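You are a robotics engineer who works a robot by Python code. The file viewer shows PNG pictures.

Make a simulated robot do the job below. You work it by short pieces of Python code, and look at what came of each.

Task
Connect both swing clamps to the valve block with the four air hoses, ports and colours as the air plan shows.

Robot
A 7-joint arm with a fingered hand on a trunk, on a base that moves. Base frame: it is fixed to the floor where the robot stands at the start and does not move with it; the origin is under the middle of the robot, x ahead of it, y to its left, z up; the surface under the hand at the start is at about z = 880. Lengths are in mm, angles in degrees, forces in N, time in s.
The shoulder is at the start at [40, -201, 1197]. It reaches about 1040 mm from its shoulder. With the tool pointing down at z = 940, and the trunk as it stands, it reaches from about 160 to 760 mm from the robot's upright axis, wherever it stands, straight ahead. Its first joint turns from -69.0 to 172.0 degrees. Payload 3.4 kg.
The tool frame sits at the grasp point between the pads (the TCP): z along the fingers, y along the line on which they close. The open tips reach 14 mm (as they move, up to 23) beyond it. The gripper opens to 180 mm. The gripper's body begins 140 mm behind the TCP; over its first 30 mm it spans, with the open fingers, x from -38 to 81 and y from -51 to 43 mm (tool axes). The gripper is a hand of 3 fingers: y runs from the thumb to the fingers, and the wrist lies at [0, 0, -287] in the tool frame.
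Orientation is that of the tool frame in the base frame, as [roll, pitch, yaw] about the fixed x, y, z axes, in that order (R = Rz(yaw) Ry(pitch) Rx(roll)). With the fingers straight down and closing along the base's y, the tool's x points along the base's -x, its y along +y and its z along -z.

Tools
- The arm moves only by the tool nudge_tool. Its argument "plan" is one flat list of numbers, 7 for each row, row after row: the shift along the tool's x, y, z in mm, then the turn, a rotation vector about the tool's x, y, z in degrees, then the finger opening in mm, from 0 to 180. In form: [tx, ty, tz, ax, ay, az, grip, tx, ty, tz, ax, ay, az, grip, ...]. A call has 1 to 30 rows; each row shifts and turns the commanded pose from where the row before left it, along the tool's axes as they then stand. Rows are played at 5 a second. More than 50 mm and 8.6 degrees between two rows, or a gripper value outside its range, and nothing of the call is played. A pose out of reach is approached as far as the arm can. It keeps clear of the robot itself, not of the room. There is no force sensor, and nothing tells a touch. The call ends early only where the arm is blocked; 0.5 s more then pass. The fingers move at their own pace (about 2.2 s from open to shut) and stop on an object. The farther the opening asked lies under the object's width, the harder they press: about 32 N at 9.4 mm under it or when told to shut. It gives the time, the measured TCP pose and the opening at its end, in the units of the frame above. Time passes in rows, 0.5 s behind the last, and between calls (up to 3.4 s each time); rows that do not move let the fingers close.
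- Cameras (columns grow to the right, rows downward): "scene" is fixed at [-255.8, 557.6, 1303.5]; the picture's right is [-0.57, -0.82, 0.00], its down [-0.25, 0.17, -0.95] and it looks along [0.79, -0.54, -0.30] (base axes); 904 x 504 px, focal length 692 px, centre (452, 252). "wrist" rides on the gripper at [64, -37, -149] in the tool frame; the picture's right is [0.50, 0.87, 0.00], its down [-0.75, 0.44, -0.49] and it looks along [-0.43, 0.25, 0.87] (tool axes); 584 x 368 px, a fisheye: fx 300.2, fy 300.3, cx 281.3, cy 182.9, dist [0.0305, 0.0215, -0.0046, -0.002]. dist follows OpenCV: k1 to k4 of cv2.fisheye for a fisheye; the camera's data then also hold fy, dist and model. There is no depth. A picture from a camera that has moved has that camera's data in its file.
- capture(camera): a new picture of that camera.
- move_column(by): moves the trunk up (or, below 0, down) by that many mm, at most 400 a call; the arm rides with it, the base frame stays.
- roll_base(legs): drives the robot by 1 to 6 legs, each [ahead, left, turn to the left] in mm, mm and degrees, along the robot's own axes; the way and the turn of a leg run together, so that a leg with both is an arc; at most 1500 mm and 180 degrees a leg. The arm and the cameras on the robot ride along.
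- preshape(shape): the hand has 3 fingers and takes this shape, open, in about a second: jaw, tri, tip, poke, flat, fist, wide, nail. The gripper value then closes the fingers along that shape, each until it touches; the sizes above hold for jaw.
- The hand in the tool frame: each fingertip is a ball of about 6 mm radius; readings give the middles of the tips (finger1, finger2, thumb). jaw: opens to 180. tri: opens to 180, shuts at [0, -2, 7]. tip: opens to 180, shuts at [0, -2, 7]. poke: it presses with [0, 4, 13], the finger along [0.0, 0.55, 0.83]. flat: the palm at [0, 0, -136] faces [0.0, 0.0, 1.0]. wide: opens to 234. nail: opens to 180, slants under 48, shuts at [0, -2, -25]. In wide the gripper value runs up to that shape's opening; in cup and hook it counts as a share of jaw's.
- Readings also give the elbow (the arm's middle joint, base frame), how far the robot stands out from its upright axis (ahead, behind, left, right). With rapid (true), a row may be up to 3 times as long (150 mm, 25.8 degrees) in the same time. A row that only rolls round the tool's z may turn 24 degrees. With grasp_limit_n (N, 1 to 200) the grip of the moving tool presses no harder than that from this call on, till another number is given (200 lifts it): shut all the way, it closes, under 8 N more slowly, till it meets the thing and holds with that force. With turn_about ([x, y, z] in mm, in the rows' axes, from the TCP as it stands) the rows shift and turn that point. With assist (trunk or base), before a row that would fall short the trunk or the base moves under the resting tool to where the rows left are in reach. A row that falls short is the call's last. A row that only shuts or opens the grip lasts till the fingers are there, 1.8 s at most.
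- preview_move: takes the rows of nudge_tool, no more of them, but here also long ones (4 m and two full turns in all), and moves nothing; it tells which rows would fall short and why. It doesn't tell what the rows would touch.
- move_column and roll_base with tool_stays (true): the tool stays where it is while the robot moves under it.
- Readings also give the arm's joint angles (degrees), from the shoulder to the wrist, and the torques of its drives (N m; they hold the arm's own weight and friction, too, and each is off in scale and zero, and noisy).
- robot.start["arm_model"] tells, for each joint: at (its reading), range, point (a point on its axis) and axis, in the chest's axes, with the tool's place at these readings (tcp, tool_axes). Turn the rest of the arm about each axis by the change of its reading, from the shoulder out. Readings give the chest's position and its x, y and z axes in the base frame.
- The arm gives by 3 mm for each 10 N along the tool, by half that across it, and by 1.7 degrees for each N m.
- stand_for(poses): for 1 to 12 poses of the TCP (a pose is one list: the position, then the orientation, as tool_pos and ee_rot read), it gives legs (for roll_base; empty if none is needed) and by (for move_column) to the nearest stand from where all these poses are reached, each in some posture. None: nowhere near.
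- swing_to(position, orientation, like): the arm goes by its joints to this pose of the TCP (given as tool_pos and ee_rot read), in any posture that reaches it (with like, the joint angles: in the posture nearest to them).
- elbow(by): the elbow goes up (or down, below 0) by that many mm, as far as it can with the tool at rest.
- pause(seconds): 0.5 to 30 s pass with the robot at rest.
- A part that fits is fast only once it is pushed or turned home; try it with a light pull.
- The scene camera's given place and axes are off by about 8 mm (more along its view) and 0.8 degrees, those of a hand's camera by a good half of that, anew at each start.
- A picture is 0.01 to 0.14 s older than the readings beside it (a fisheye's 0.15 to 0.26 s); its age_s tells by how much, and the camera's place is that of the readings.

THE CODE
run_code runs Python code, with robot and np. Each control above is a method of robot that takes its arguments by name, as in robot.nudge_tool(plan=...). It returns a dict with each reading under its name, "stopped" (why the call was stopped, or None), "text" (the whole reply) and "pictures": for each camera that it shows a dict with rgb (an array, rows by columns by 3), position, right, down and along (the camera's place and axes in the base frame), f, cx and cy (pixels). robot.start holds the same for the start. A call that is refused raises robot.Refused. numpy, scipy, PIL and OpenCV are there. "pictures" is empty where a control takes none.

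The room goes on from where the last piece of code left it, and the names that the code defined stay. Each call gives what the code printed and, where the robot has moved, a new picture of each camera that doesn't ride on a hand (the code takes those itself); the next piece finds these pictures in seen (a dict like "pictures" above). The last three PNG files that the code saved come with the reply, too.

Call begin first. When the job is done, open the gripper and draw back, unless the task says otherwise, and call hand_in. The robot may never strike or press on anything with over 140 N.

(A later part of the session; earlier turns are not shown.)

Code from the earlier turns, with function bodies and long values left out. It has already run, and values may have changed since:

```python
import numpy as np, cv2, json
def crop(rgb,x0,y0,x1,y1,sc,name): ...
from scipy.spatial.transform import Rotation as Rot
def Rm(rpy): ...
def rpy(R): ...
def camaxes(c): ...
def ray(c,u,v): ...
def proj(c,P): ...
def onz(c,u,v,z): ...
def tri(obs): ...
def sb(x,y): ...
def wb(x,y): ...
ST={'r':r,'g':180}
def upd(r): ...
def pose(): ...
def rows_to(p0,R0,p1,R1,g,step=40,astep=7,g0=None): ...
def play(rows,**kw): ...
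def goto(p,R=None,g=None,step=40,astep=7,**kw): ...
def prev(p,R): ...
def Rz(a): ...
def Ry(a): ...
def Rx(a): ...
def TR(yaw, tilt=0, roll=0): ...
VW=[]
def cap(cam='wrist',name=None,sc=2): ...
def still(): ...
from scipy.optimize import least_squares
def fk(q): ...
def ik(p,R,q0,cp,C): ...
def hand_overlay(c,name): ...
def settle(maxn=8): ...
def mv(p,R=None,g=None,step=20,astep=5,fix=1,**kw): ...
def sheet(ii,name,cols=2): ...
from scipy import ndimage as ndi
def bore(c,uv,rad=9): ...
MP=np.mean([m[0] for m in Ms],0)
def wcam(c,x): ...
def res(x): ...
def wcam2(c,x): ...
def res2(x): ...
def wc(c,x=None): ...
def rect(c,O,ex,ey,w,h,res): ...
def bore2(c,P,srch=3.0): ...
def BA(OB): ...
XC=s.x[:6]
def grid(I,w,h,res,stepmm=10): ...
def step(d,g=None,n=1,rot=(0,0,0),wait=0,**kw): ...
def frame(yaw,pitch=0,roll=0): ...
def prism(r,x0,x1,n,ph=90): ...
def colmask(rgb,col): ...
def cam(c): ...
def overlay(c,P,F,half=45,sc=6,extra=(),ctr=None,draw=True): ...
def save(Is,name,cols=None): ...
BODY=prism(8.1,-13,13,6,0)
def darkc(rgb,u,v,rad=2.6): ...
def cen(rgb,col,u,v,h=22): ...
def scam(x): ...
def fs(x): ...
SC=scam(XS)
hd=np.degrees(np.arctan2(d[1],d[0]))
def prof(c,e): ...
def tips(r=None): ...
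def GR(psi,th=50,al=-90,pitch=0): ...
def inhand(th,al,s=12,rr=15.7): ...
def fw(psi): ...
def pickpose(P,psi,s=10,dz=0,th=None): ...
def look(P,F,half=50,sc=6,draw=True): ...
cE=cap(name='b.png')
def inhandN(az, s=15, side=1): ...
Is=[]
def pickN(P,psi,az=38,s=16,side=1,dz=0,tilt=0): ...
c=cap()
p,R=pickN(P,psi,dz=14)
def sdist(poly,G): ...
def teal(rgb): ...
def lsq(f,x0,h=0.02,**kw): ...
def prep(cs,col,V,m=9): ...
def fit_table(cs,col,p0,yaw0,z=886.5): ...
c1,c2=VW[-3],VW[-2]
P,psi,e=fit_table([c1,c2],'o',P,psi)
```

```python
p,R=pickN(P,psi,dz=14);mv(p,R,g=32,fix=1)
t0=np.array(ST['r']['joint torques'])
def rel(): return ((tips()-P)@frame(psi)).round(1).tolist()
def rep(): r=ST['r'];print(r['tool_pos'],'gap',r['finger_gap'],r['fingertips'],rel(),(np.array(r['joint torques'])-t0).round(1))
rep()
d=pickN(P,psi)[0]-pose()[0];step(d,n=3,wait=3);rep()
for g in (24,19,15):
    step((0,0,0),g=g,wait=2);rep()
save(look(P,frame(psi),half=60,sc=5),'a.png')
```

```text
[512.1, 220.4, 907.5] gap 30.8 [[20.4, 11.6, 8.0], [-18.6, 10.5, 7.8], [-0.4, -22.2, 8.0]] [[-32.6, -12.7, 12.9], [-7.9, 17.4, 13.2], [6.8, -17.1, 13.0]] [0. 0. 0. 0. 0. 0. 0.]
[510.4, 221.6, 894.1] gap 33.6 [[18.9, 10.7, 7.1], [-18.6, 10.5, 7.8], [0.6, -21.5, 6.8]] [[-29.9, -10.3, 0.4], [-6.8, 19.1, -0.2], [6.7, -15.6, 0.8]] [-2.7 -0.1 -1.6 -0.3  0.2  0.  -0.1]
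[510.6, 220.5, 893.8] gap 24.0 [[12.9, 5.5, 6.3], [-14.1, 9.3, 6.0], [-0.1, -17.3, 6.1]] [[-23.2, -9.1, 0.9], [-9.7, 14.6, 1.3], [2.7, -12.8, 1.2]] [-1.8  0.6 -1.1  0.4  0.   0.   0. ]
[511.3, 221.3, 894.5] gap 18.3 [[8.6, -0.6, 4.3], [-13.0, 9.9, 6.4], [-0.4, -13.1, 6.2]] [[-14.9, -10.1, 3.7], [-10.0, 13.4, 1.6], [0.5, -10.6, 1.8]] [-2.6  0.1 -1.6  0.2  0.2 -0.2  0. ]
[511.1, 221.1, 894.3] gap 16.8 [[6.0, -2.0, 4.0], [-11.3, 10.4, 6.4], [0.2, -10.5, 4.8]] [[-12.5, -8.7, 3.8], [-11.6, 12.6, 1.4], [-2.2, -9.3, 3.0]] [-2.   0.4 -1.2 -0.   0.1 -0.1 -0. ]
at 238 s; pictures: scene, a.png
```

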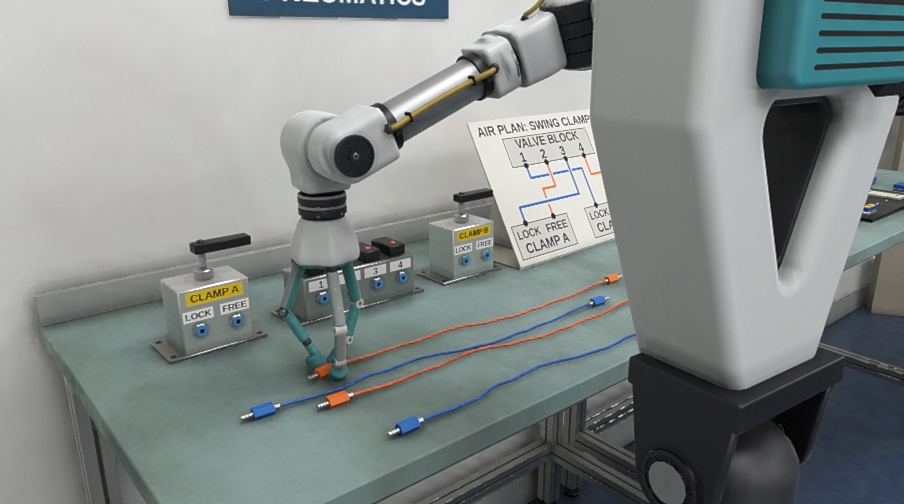

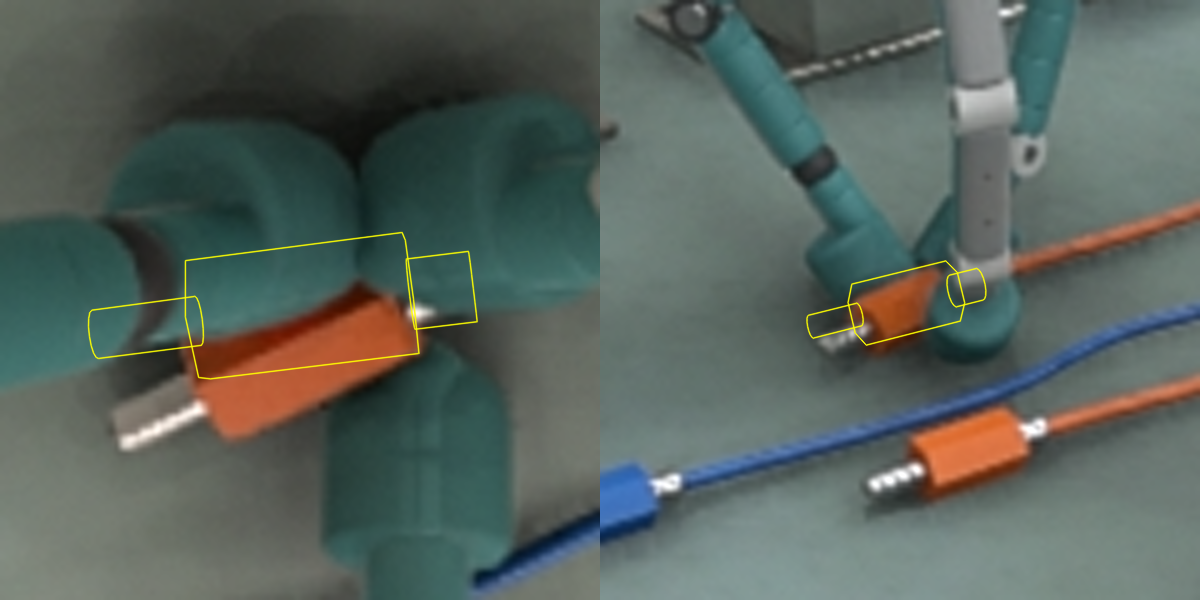

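```python
r=step((0,0,8),n=4,wait=2);rep()
A=look(P,frame(psi),half=60,sc=5,draw=False)
r=step((0,0,22),n=4,wait=3);rep()
A+=look(P+[0,0,25],frame(psi),half=60,sc=5,draw=False)
save(A,'a.png',2)
```

```text
[511.9, 221.7, 900.8] gap 15.4 [[8.0, 2.3, 5.2], [-9.5, 5.4, 6.2], [0.2, -10.5, 4.8]] [[-16.4, -8.4, 9.1], [-8.1, 7.3, 8.1], [-1.5, -10.1, 9.5]] [-0.4 -0.1 -0.5  0.3  0.   0.1 -0. ]
[509.3, 219.9, 922.8] gap 14.4 [[11.7, 7.1, 7.2], [-12.7, 6.7, 6.5], [-0.1, -14.2, 6.8]] [[-24.5, -5.9, 29.0], [-9.2, 13.1, 29.8], [-0.4, -9.6, 29.5]] [-0.2 -0.1 -0.2 -0.5 -0.  -0.   0. ]
at 241 s; pictures: scene, a.png
```

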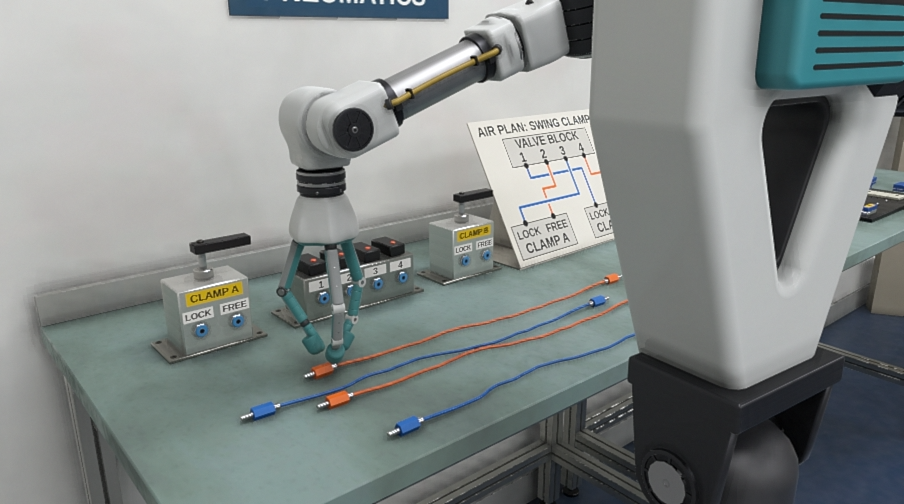

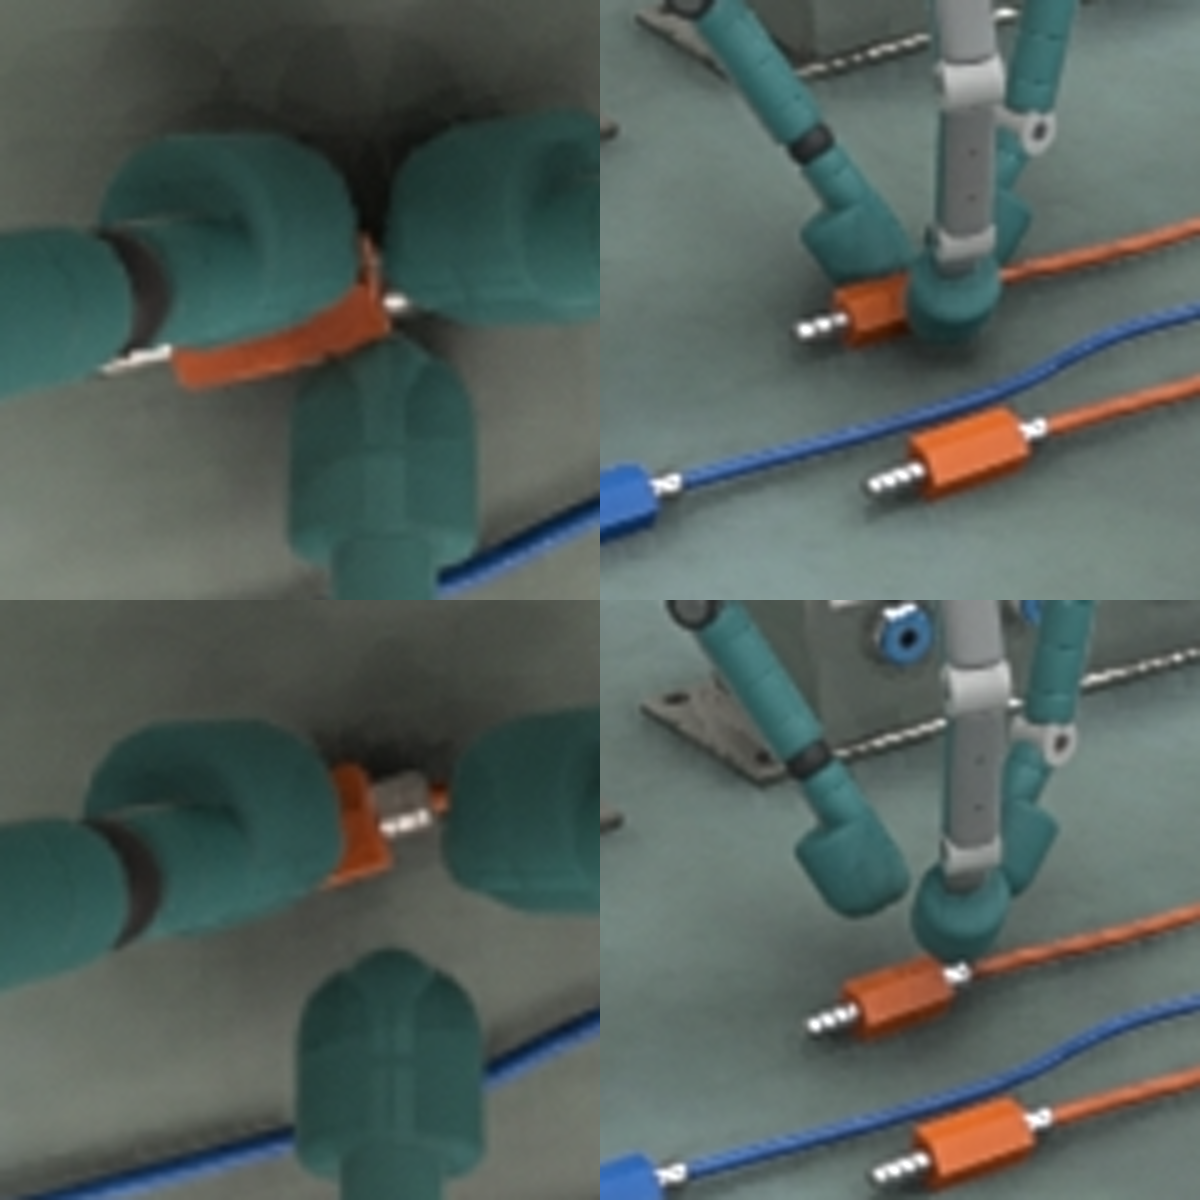

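```python
step((0,0,0),g=60);settle()
c=cap();P,psi,e=fit_table([c],'o',P,psi);print(P,psi,e)
p,R=pickN(P,psi,az=45,s=17,dz=14);mv(p,R,g=32,fix=1)
c=cap();print(fit_table([c],'o',P,psi))
t0=np.array(ST['r']['joint torques']);rep()
d=pickN(P,psi,az=45,s=17,dz=-2)[0]-pose()[0];step(d,n=3,wait=3);rep()
step((0,0,0),g=0,wait=0,grasp_limit_n=8);rep()
step((0,0,0),g=0,wait=5);rep()
save(look(P,frame(psi),half=60,sc=5),'a.png')
```

```text
[508.12 235.53 886.5 ] 96.04551695210364 0.069
(array([508.92, 234.98, 886.5 ]), np.float64(95.92610435870523), 0.098)
[511.0, 229.4, 906.6] gap 32.8 [[18.3, 11.2, 6.5], [-19.3, 10.4, 6.6], [-0.2, -23.6, 7.6]] [[-27.2, -7.4, 13.6], [-0.3, 18.9, 13.6], [10.5, -18.6, 12.4]] [0. 0. 0. 0. 0. 0. 0.]
[508.9, 227.0, 894.5] gap 32.7 [[18.3, 11.2, 6.5], [-19.3, 10.4, 6.6], [0.6, -21.7, 7.4]] [[-29.4, -5.0, 1.5], [-2.4, 21.2, 1.5], [6.5, -15.5, 0.5]] [-2.1  0.5 -1.1  0.1  0.1 -0.  -0.1]
[508.9, 227.0, 895.0] gap 17.5 [[14.0, 7.9, 7.1], [-15.6, 8.0, 8.1], [0.2, -14.9, 7.2]] [[-24.0, -4.3, 1.4], [-3.3, 16.9, 0.4], [1.9, -10.5, 1.3]] [-2.  -0.  -1.2 -0.2  0.2 -0.1 -0.1]
[509.1, 226.9, 894.5] gap 16.0 [[8.7, 2.9, 6.9], [-14.4, 8.4, 7.0], [-0.2, -11.2, 5.4]] [[-16.9, -4.2, 1.1], [-4.6, 16.1, 1.1], [-0.6, -7.8, 2.6]] [-1.8 -0.3 -1.3  0.3  0.2 -0.  -0.1]
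at 250 s; pictures: scene, a.png
```

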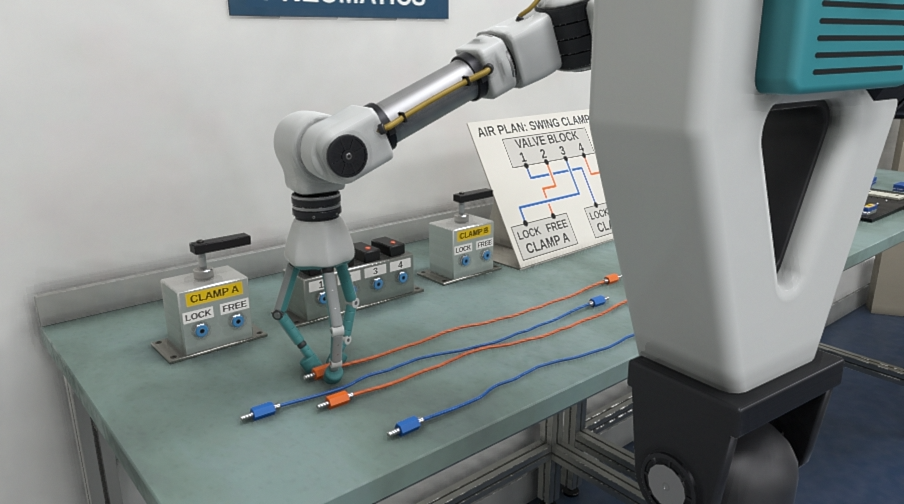

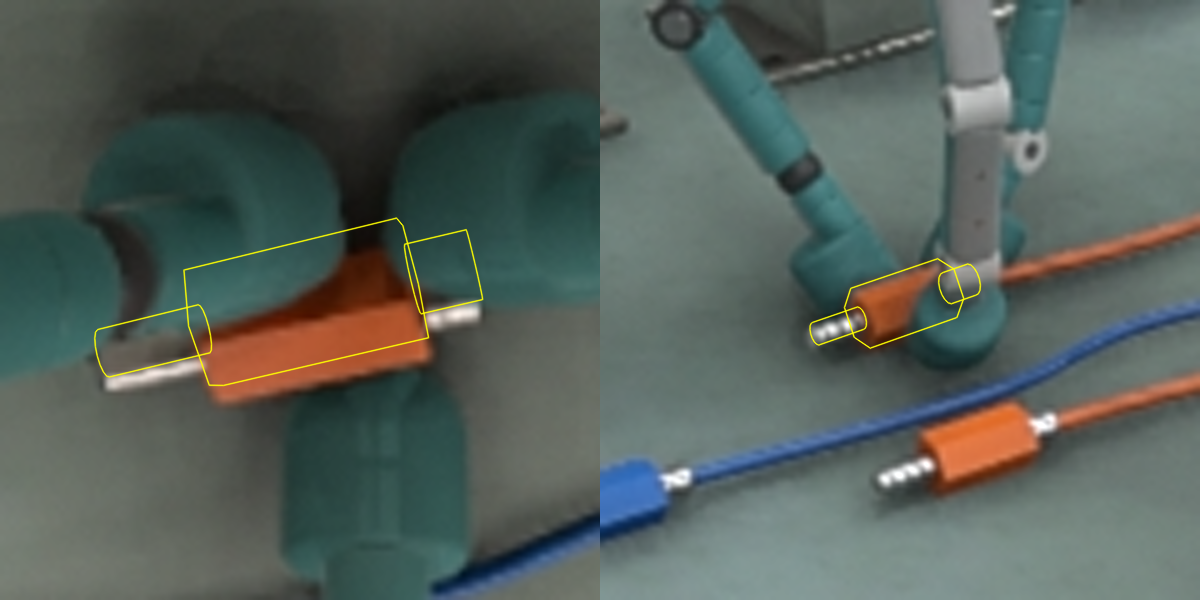

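```python
r=step((0,0,8),n=4,wait=2);rep()
A=look(P,frame(psi),half=60,sc=5,draw=False)
r=step((0,0,22),n=4,wait=3);rep()
A+=look(P+[0,0,25],frame(psi),half=60,sc=5,draw=False)
save(A,'a.png',2)
```

```text
[510.0, 227.6, 900.1] gap 14.8 [[8.1, 2.0, 4.9], [-14.4, 8.4, 7.0], [0.4, -9.5, 6.8]] [[-15.2, -5.4, 8.7], [-4.0, 15.1, 6.7], [-1.6, -8.0, 6.8]] [-0.1  0.4 -0.3 -0.2  0.1 -0.  -0. ]
[509.4, 226.2, 923.3] gap 0.0 [[3.4, 3.0, 7.0], [-4.0, 3.4, 6.7], [-0.2, -5.8, 6.6]] [[-13.9, -0.6, 29.8], [-9.0, 5.0, 30.1], [-5.1, -4.2, 30.2]] [-0.6  0.2 -0.6 -0.   0.1  0.  -0.1]
at 253 s; pictures: scene, a.png
```

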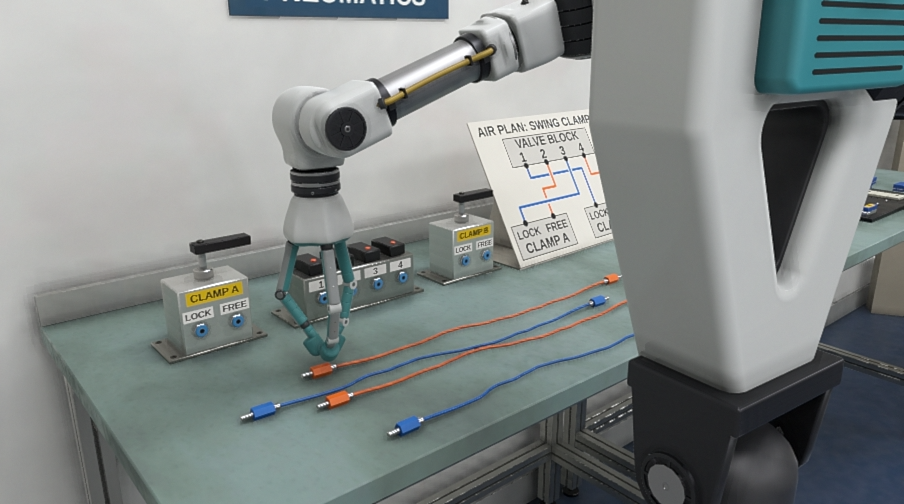

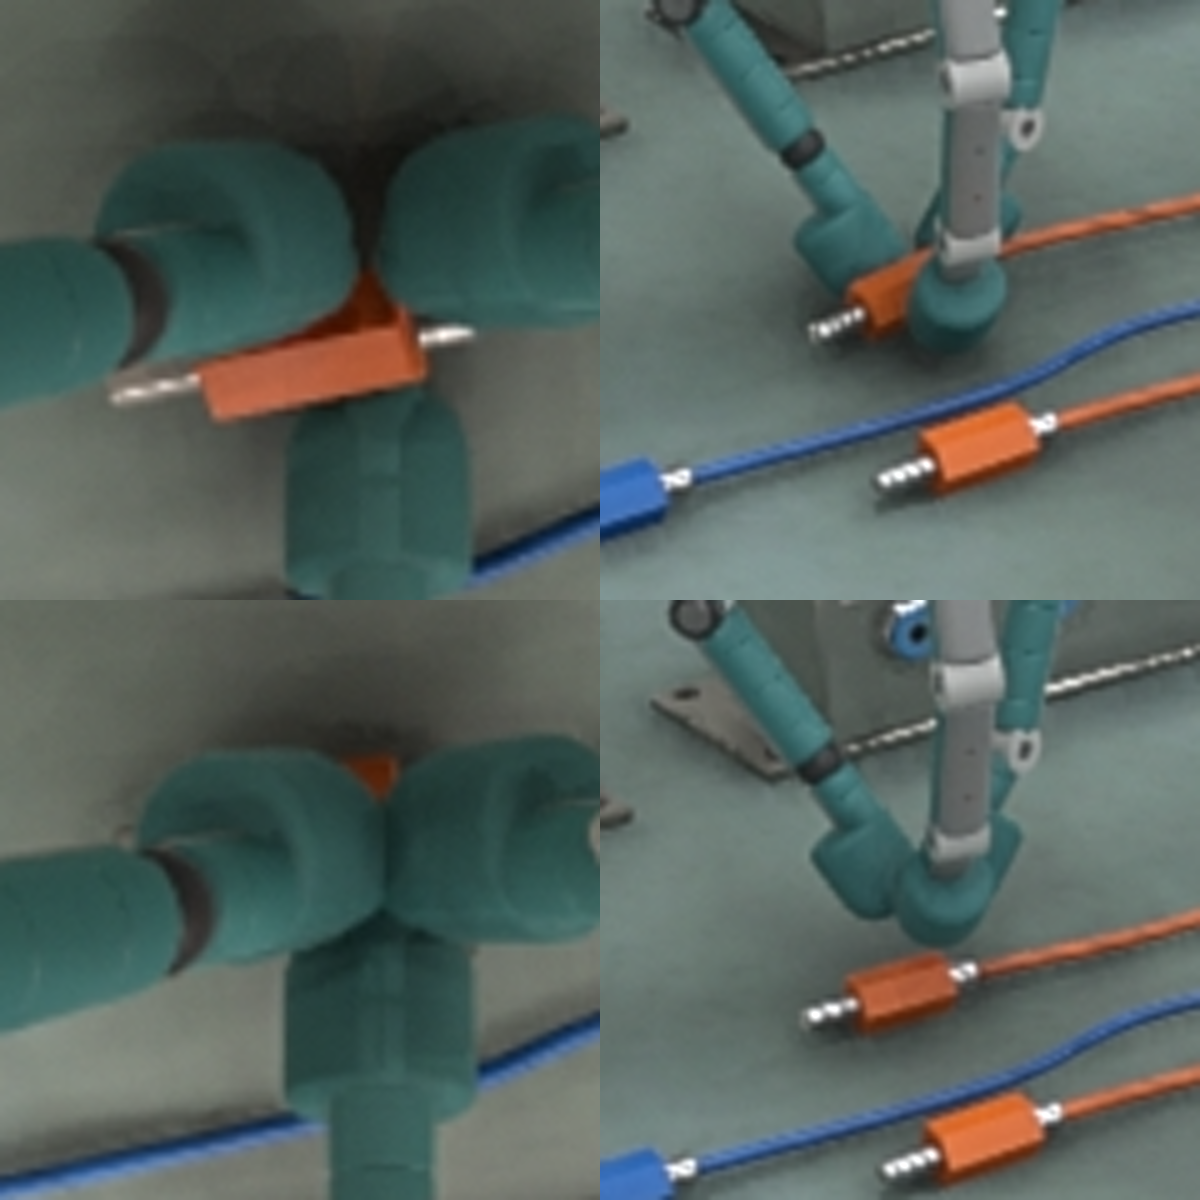

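```python
step((0,0,60),g=60,n=4)
mv((450,300,1000),TR(hd+60,0),g=60,fix=0)
upd(robot.preshape(shape='nail'));print(ST['r']['finger_gap'],ST['r']['fingertips'])
pS=np.array([450,320,960.]);d=pS-SC['position'];hd=np.degrees(np.arctan2(d[1],d[0]))
mv(pS,TR(hd+60,0),g=19,fix=0);c2=cap('scene');print(ST['r']['fingertips'])
mv(pS,TR(hd,0),fix=0);c1=cap('scene');cw=cap(name='c.png')
def prof(c,e,zc=-50):
    R=c['tR'];I=rect(cam(c),c['tp']+R@(np.array(e)*40+[0,0,zc]),R@e,R[:,2],110,100,0.125)
    for x in range(-10,100,10):
        u=int((x-40+55)/.125);cv2.line(I,(u,0),(u,I.shape[0]),(255,255,0) if x else (255,0,0),1);cv2.putText(I,str(x),(u+2,12),0,.4,(0,0,0))
    for z in range(-100,10,10):
        v=int((z-zc+50)/.125);cv2.line(I,(0,v),(I.shape[1],v),(255,255,0) if z else (255,0,0),1);cv2.putText(I,str(z),(2,v-2),0,.4,(0,0,0))
    return I
save([prof(c1,np.array([0,-1.,0]))],'a.png');save([prof(c2,np.array([-.866,.5,0]))],'b.png')
```

```text
off by [0.7 1.7 1.6] 0.5
179.5 [[83.0, 47.8, 7.5], [-83.3, 47.6, 7.3], [-0.3, -95.1, 8.3]]
off by [-1.  -0.3 -1.2] 0.1
[[14.7, 9.4, -24.3], [-15.4, 9.7, -24.7], [-0.1, -17.0, -25.0]]
at 266 s; pictures: scene, c.png, a.png, b.png
```

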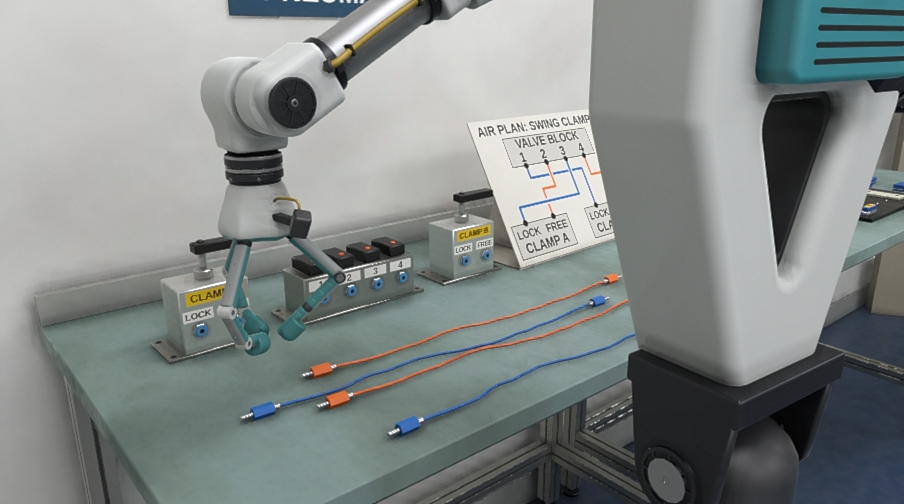

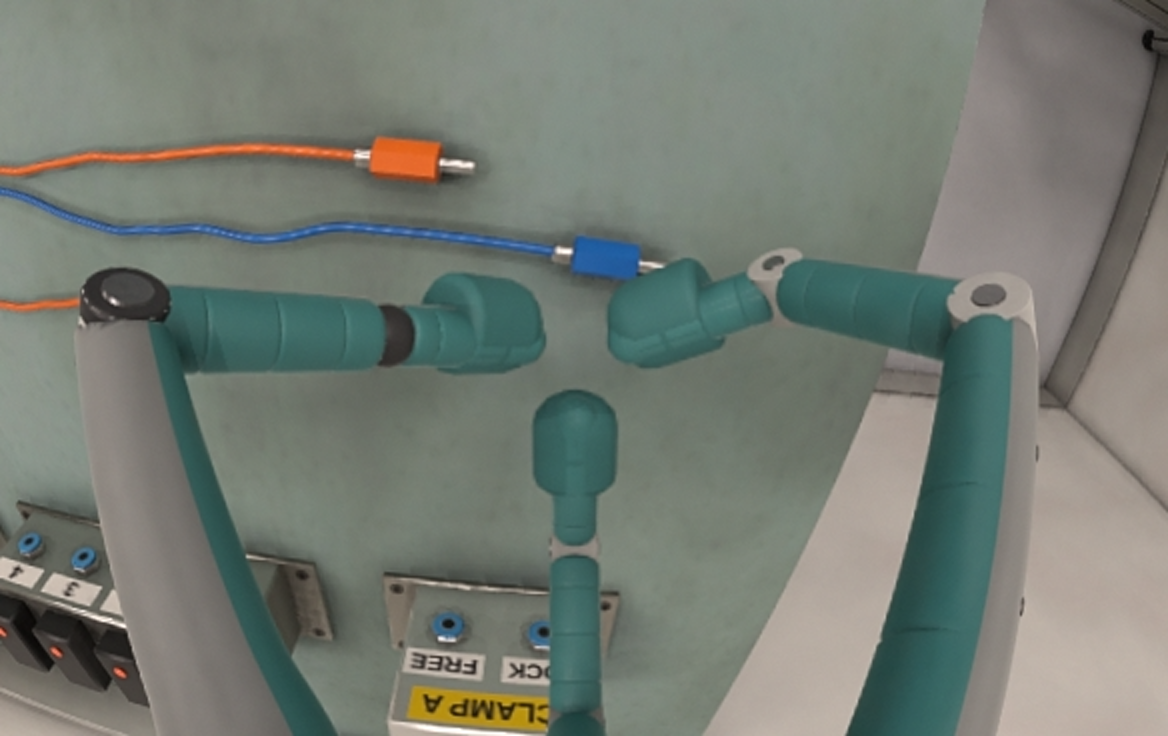

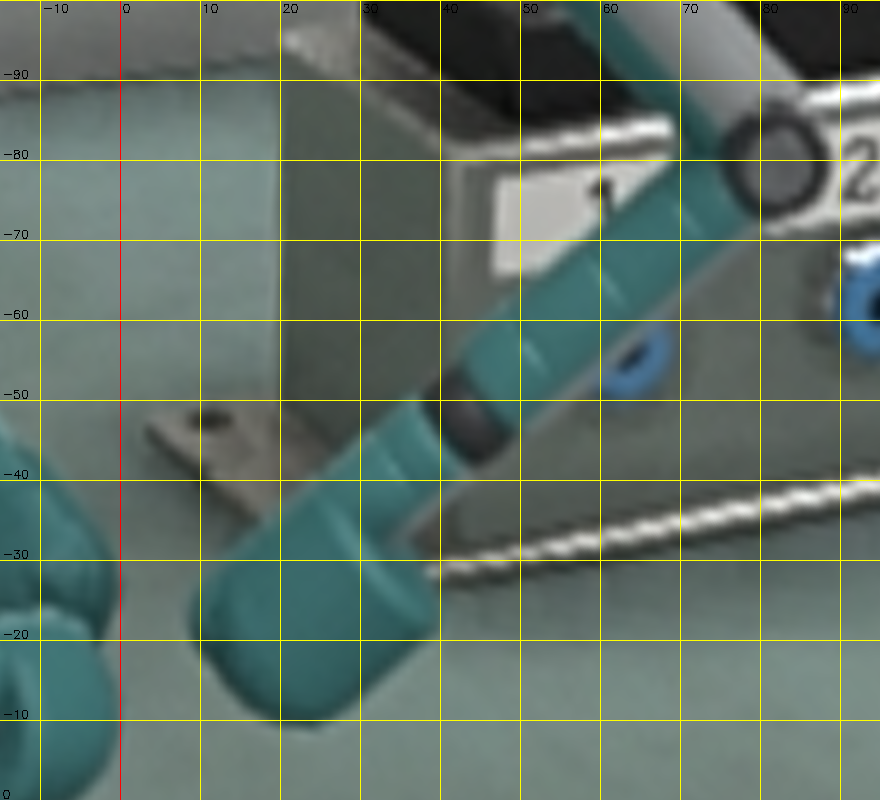

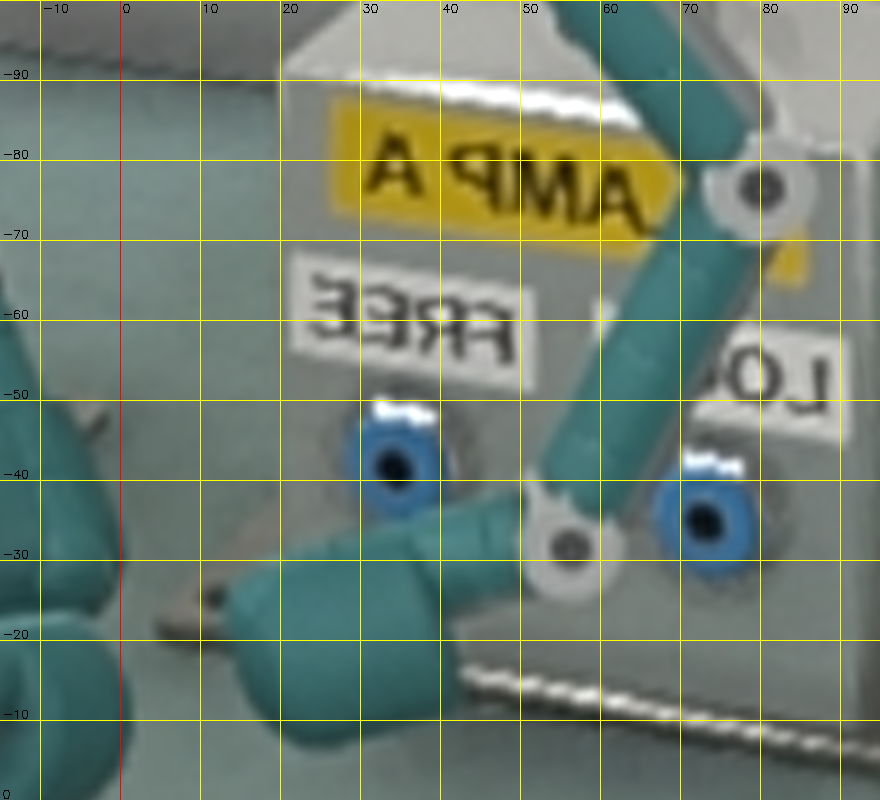

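```python
mv((480,260,960),TR(60,0),g=60,fix=0)
upd(robot.preshape(shape='jaw'));ST['g']=60
COLR='o'
def measure(R=None,h=22):
    global P,psi
    if R is None: R=TR(psi+30,0)
    mv(np.array(P)+[0,0,h+7],R,g=70,fix=0)
    c=cap();P,psi,e=fit_table([c],COLR,P,psi);print('plug',P,round(psi,1),e);return c
def grasp_pose(dyaw,off,dz=0,tilt=0,roll=0):
    # dyaw: tool yaw relative to the plug; off: hand centre (ball level) in the plug frame
    R=frame(psi)@Ry(-tilt)@Rx(roll)@TR(dyaw,0);Q=np.array([P[0],P[1],886.5+dz])+frame(psi)@np.array([off[0],off[1],0])
    return Q-R@[0,0,7.],R
def trial(dyaw,off,lim=200,g=0,press=2,g0=32,lifts=(4,6,15),tilt=0,roll=0,wait=5,name='a.png',dz0=0):
    global t0
    p,R=grasp_pose(dyaw,off,16+dz0,tilt,roll);measure(R)
    p,R=grasp_pose(dyaw,off,14+dz0,tilt,roll);mv(p,R,g=g0,fix=1)
    t0=np.array(ST['r']['joint torques'])
    step(grasp_pose(dyaw,off,dz0-press,tilt,roll)[0]-pose()[0],n=3,wait=3);rep()
    step((0,0,0),g=g,wait=0,grasp_limit_n=lim);step((0,0,0),wait=wait);rep()
    A=[look(P,frame(psi),half=45,sc=4,draw=False)];h=0
    for l in lifts:
        step((0,0,l),n=max(2,int(l/3)),wait=2);rep();h+=l
        A.append(look(P+[0,0,h-press],frame(psi),half=45,sc=4,draw=False))
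    save([a[0] for a in A]+[a[1] for a in A],name,len(A));ST['h']=h
def putdown():
    step((0,0,-ST['h']+2),n=6,wait=1);step((0,0,0),g=40,grasp_limit_n=200);step((0,0,25),n=3)
trial(0,(0,-4.3),lim=10,g0=34)
```

```text
off by [-0.12 -1.43 -2.2 ] 0.3
plug [510.16 237.3  886.5 ] 89.7 0.121
off by [-1.46  0.93 -1.7 ] 0.4
[516.6, 236.7, 894.3] gap 33.7 [[19.9, 11.2, 7.5], [-20.1, 13.0, 6.4], [0.0, -22.6, 6.9]] [[-20.5, 4.7, 0.2], [19.5, 6.6, 1.5], [-0.4, -29.1, 0.9]] [-1.5 -0.2 -0.7  1.2  0.1  0.1  0.1]
[516.2, 237.0, 893.9] gap 20.6 [[17.1, 9.9, 7.2], [-15.2, 8.8, 6.9], [0.4, -11.6, 6.0]] [[-17.4, 3.8, 0.1], [14.9, 2.8, 0.6], [-0.6, -17.6, 1.4]] [-1.2  0.4 -1.1  0.5  0.1 -0.1  0. ]
[517.1, 236.5, 898.4] gap 20.8 [[17.1, 9.9, 7.2], [-15.8, 9.8, 7.5], [-0.3, -10.4, 5.8]] [[-17.9, 2.9, 4.6], [15.0, 2.9, 4.5], [-0.4, -17.3, 6.1]] [ 0.2 -0.  -0.   0.2 -0.  -0.   0. ]
[515.0, 238.2, 904.2] gap 20.9 [[17.1, 9.9, 7.2], [-15.8, 9.8, 7.5], [-0.3, -10.4, 5.8]] [[-16.2, 5.0, 10.4], [16.7, 5.0, 10.3], [1.3, -15.2, 11.9]] [ 0.4  0.9 -0.2  0.2  0.  -0.1 -0.1]
[517.1, 237.5, 917.7] gap 20.7 [[17.1, 9.9, 7.2], [-15.8, 9.8, 7.5], [-0.3, -10.4, 5.8]] [[-16.9, 2.9, 23.9], [16.0, 2.9, 23.8], [0.6, -17.3, 25.4]] [ 0.2  0.6 -0.2 -0.5 -0.  -0.1  0. ]
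at 285 s; pictures: scene, a.png
```

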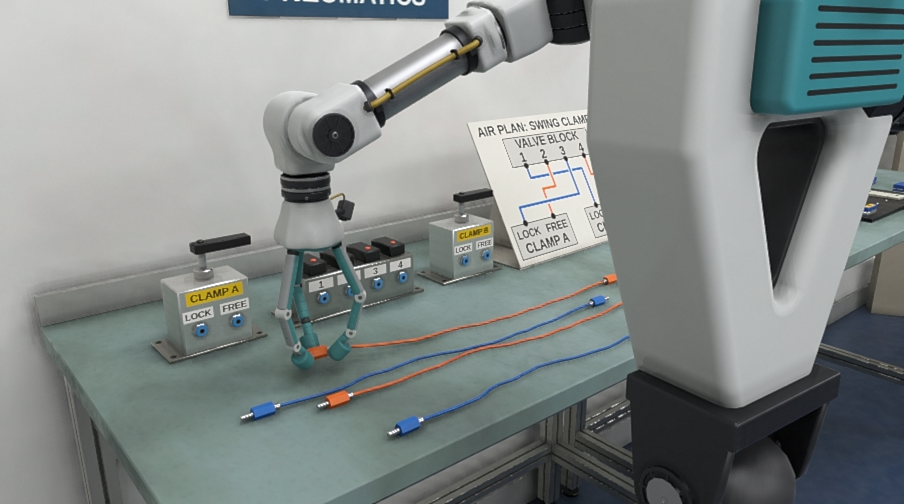

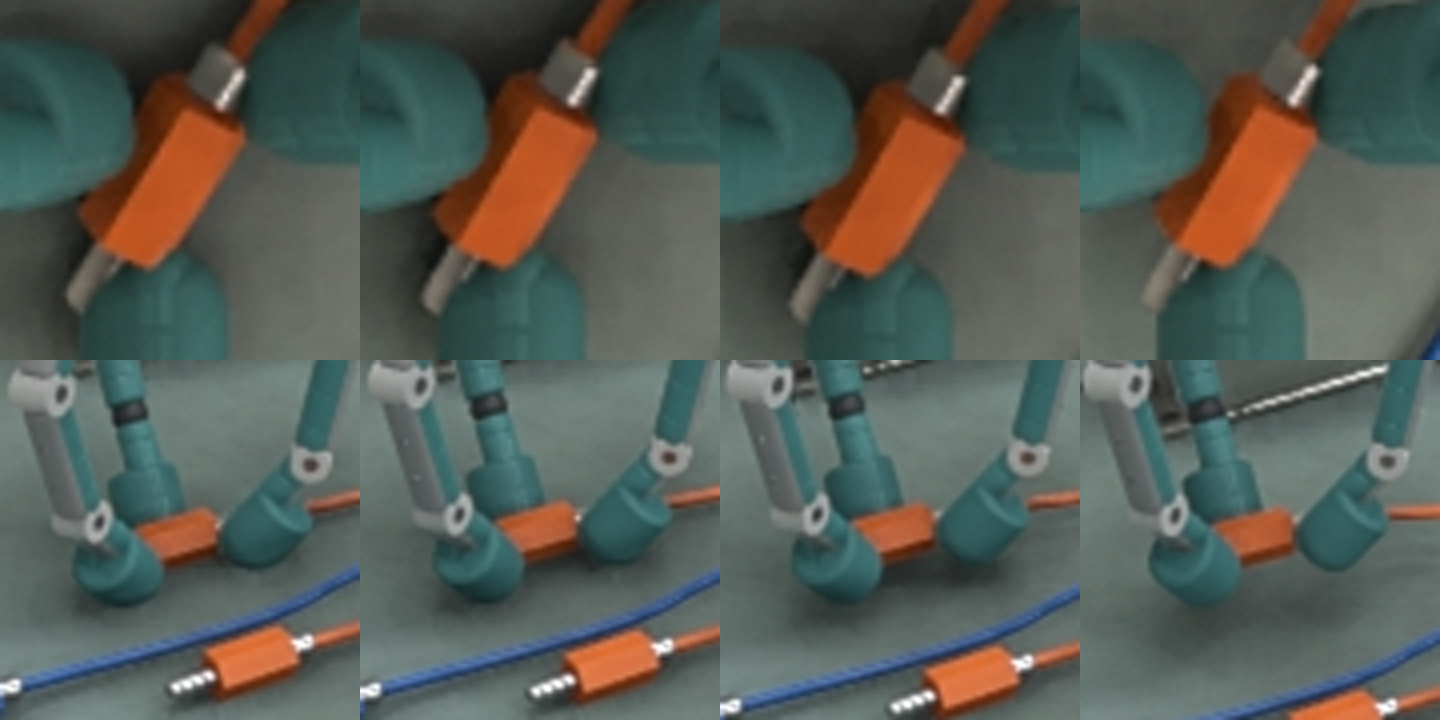

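```python
putdown()
trial(54,(-4.5,-3.0),lim=10,g0=32)
```

```text
off by [ 1.14 -0.6   1.7 ] 0.4
plug [515.34 235.76 886.5 ] 93.3 0.057
[518.7, 231.0, 894.3] gap 32.8 [[18.6, 11.3, 7.1], [-19.5, 11.2, 7.1], [0.3, -22.0, 7.1]] [[-25.0, -11.5, 0.8], [-2.6, 19.3, 0.8], [12.7, -16.2, 0.6]] [-3.4 -0.2 -0.9  0.8  0.3  0.2  0. ]
[517.5, 231.4, 894.0] gap 16.8 [[5.3, -0.5, 4.7], [-14.8, 9.6, 6.4], [0.8, -10.1, 5.1]] [[-7.2, -6.5, 2.8], [-3.6, 15.7, 1.2], [3.2, -8.5, 2.4]] [-1.9  0.3 -0.9  0.4  0.   0.1  0. ]
[518.1, 231.1, 895.4] gap 14.3 [[4.0, 2.1, 6.3], [-17.9, 8.0, 7.3], [-0.3, -9.8, 6.2]] [[-8.9, -4.5, 2.6], [-0.8, 16.7, 1.6], [3.3, -8.0, 2.7]] [ 0.3 -0.2  0.3  0.5  0.1  0.1 -0. ]
[519.0, 230.4, 900.1] gap 15.1 [[4.0, 2.1, 6.3], [-16.0, 8.7, 6.8], [-0.3, -9.8, 6.2]] [[-9.6, -5.3, 7.3], [-3.2, 14.7, 6.8], [2.5, -8.8, 7.4]] [ 0.1  0.1  0.4  0.9 -0.   0.1  0. ]
[519.2, 231.7, 917.5] gap 15.1 [[4.0, 2.1, 6.3], [-15.3, 8.0, 6.0], [-0.3, -9.8, 6.2]] [[-8.3, -5.6, 24.7], [-1.8, 13.5, 25.0], [3.8, -9.1, 24.8]] [ 0.  -0.   0.9  0.6  0.   0.   0.1]
at 306 s; pictures: scene, a.png
```

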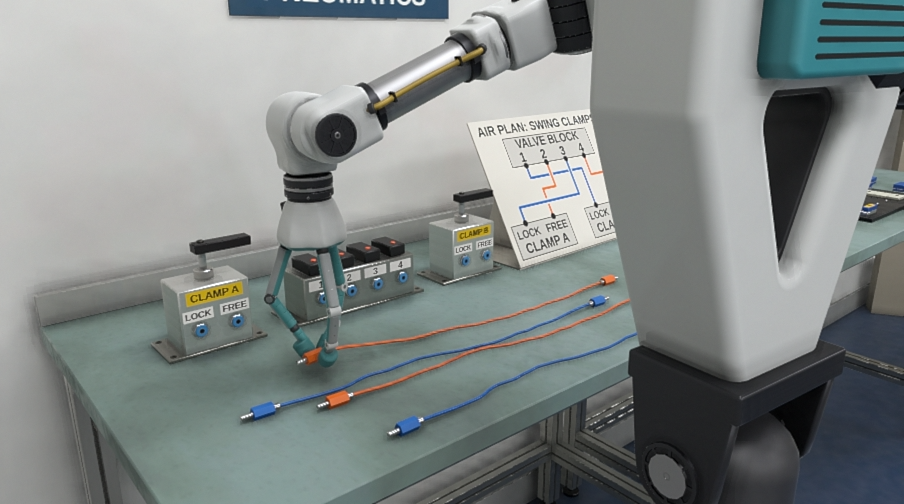

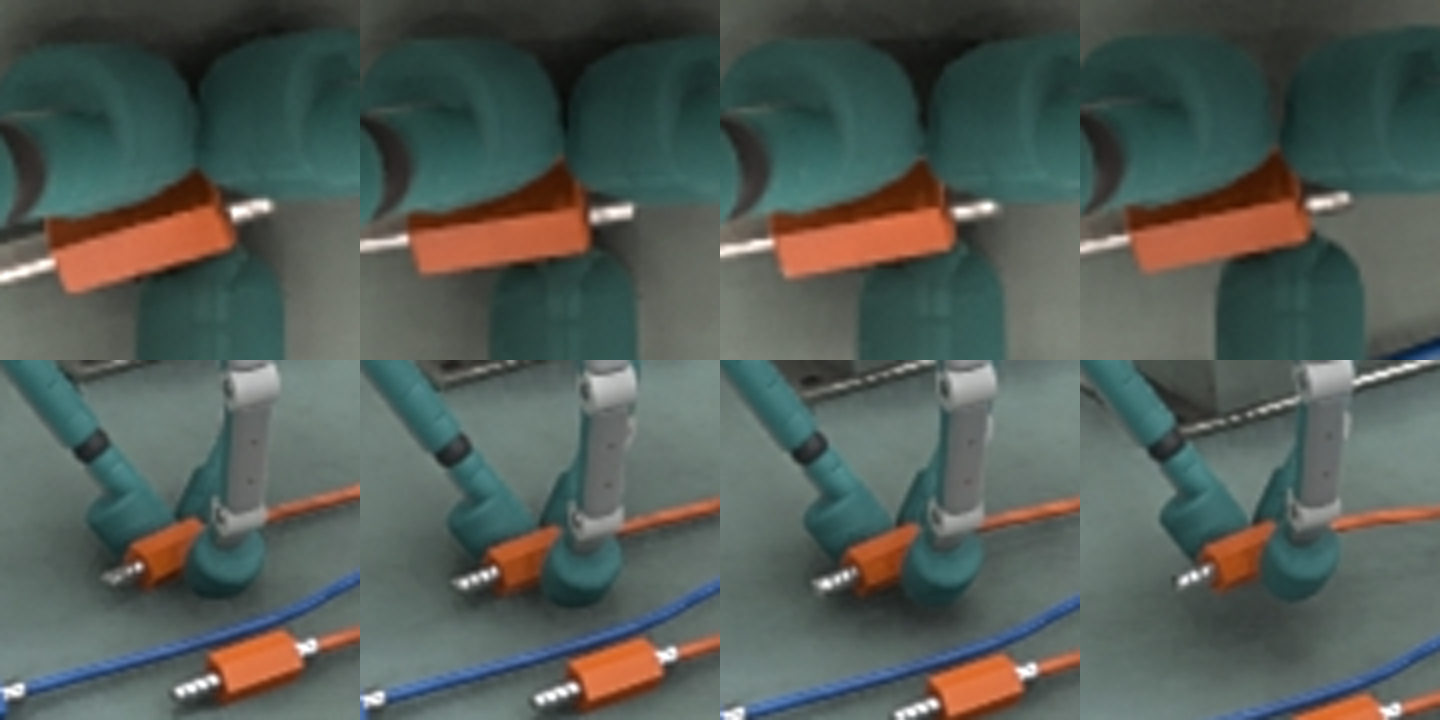

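```python
def fit6(cs,col,p0,F0,pts=(),wp=8,free_roll=True):
    # p0,F0 in the tool frame ; pts: (index into cs, x along the axis, u, v)
    p=np.array(p0,float);F=F0.copy();b=0.3
    for w in (1.5,0.5,0.5):
        data=[prep([c],col,(BODY@F.T+p)@c['tR'].T+tpos(c),9 if w>1 else 4)[0] for c in cs]
        def f(x):
            F1=F@Rot.from_rotvec(x[3:6],degrees=True).as_matrix();V=BODY@F1.T+p+x[:3];o=[]
            for c,(cc,G,m) in zip(cs,data):
                o.append(1/(1+np.exp(np.clip((sdist(proj(cc,V@c['tR'].T+tpos(c)),G)-x[6])/w,-30,30)))-m)
            for i,xa,u,v in pts:
                c=cs[i];o.append(wp*(proj(data[i][0],tpos(c)+c['tR']@(p+x[:3]+F1[:,0]*xa))-[u,v]))
            return np.r_[np.concatenate(o),(x[6]-.3)*5,x[3]*.1]
        x=lsq(f,np.r_[np.zeros(6),b]).x;p=p+x[:3];F=F@Rot.from_rotvec(x[3:6],degrees=True).as_matrix();b=x[6]
    return p,F,round(float(np.sqrt((f(x*np.r_[np.zeros(6),1])**2).mean())),3)
def tpos(c):
    # tool position consistent with the camera pose that is used
    if c.get('model')=='fisheye': return cam(c)['position']-c['tR']@(MP+XC[:3])
    return c.get('tp2',c['tp'])
def pair():
    c=cap();cs=cap('scene');cs['tp2']=tpos(c);return [c,cs]
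def showfit(cs,p,F,half=45,sc=6,name='a.png'):
    save([overlay(c,tpos(c)+c['tR']@p,c['tR']@F,half=half if c.get('model') else half*2//3,sc=sc if c.get('model') else sc*3//2) for c in cs],name,2)
def descr(p,F):
    R=pose()[1];W=R@F;n=W[:,0]
    print('in hand',p,'heading %.1f pitch %.1f roll %.1f'%(np.degrees(np.arctan2(n[1],n[0])),np.degrees(np.arcsin(n[2])),np.degrees(np.arctan2(W[2,1],W[2,2]))),'tips in plug',((np.array(ST['r']['fingertips'])-p)@F).round(1).tolist())
for i in range(3): upd(robot.pause(seconds=2));rep()
cs=pair()
R=pose()[1];F0=R.T@frame(psi+5,-10);p0=np.array([0,0,7.])+R.T@frame(psi)@np.array([14,4,-2])
pH,FH,e=fit6(cs,'o',p0,F0);print(e);descr(pH,FH);showfit(cs,pH,FH)
```

```text
[519.2, 231.7, 917.4] gap 16.2 [[5.3, 0.5, 5.9], [-15.3, 8.0, 6.0], [0.2, -11.3, 5.0]] [[-7.8, -7.6, 25.0], [-1.8, 13.5, 24.9], [4.8, -10.4, 25.9]] [ 0.1  0.1  1.1  0.1 -0.   0.   0. ]
[519.2, 231.7, 917.4] gap 16.7 [[5.3, 0.5, 5.9], [-15.3, 8.0, 6.0], [0.2, -11.3, 5.0]] [[-7.8, -7.6, 25.0], [-1.8, 13.5, 24.9], [4.8, -10.4, 25.9]] [ 0.1  0.1  0.2  0.4 -0.1  0.   0. ]
[519.2, 231.7, 917.4] gap 16.1 [[6.4, 2.0, 5.9], [-15.3, 8.0, 6.0], [0.2, -11.3, 5.0]] [[-9.6, -7.6, 25.0], [-1.8, 13.5, 24.9], [4.8, -10.4, 25.9]] [ 0.   0.6  0.9  0.5  0.  -0.  -0. ]
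0.162
in hand [-13.35  -5.36   7.72] heading 95.8 pitch 2.6 roll -0.7 tips in plug [[-17.9, -10.9, 2.5], [-9.2, 9.8, 2.3], [-3.6, -14.3, 2.7]]
at 312 s; pictures: scene, a.png
```

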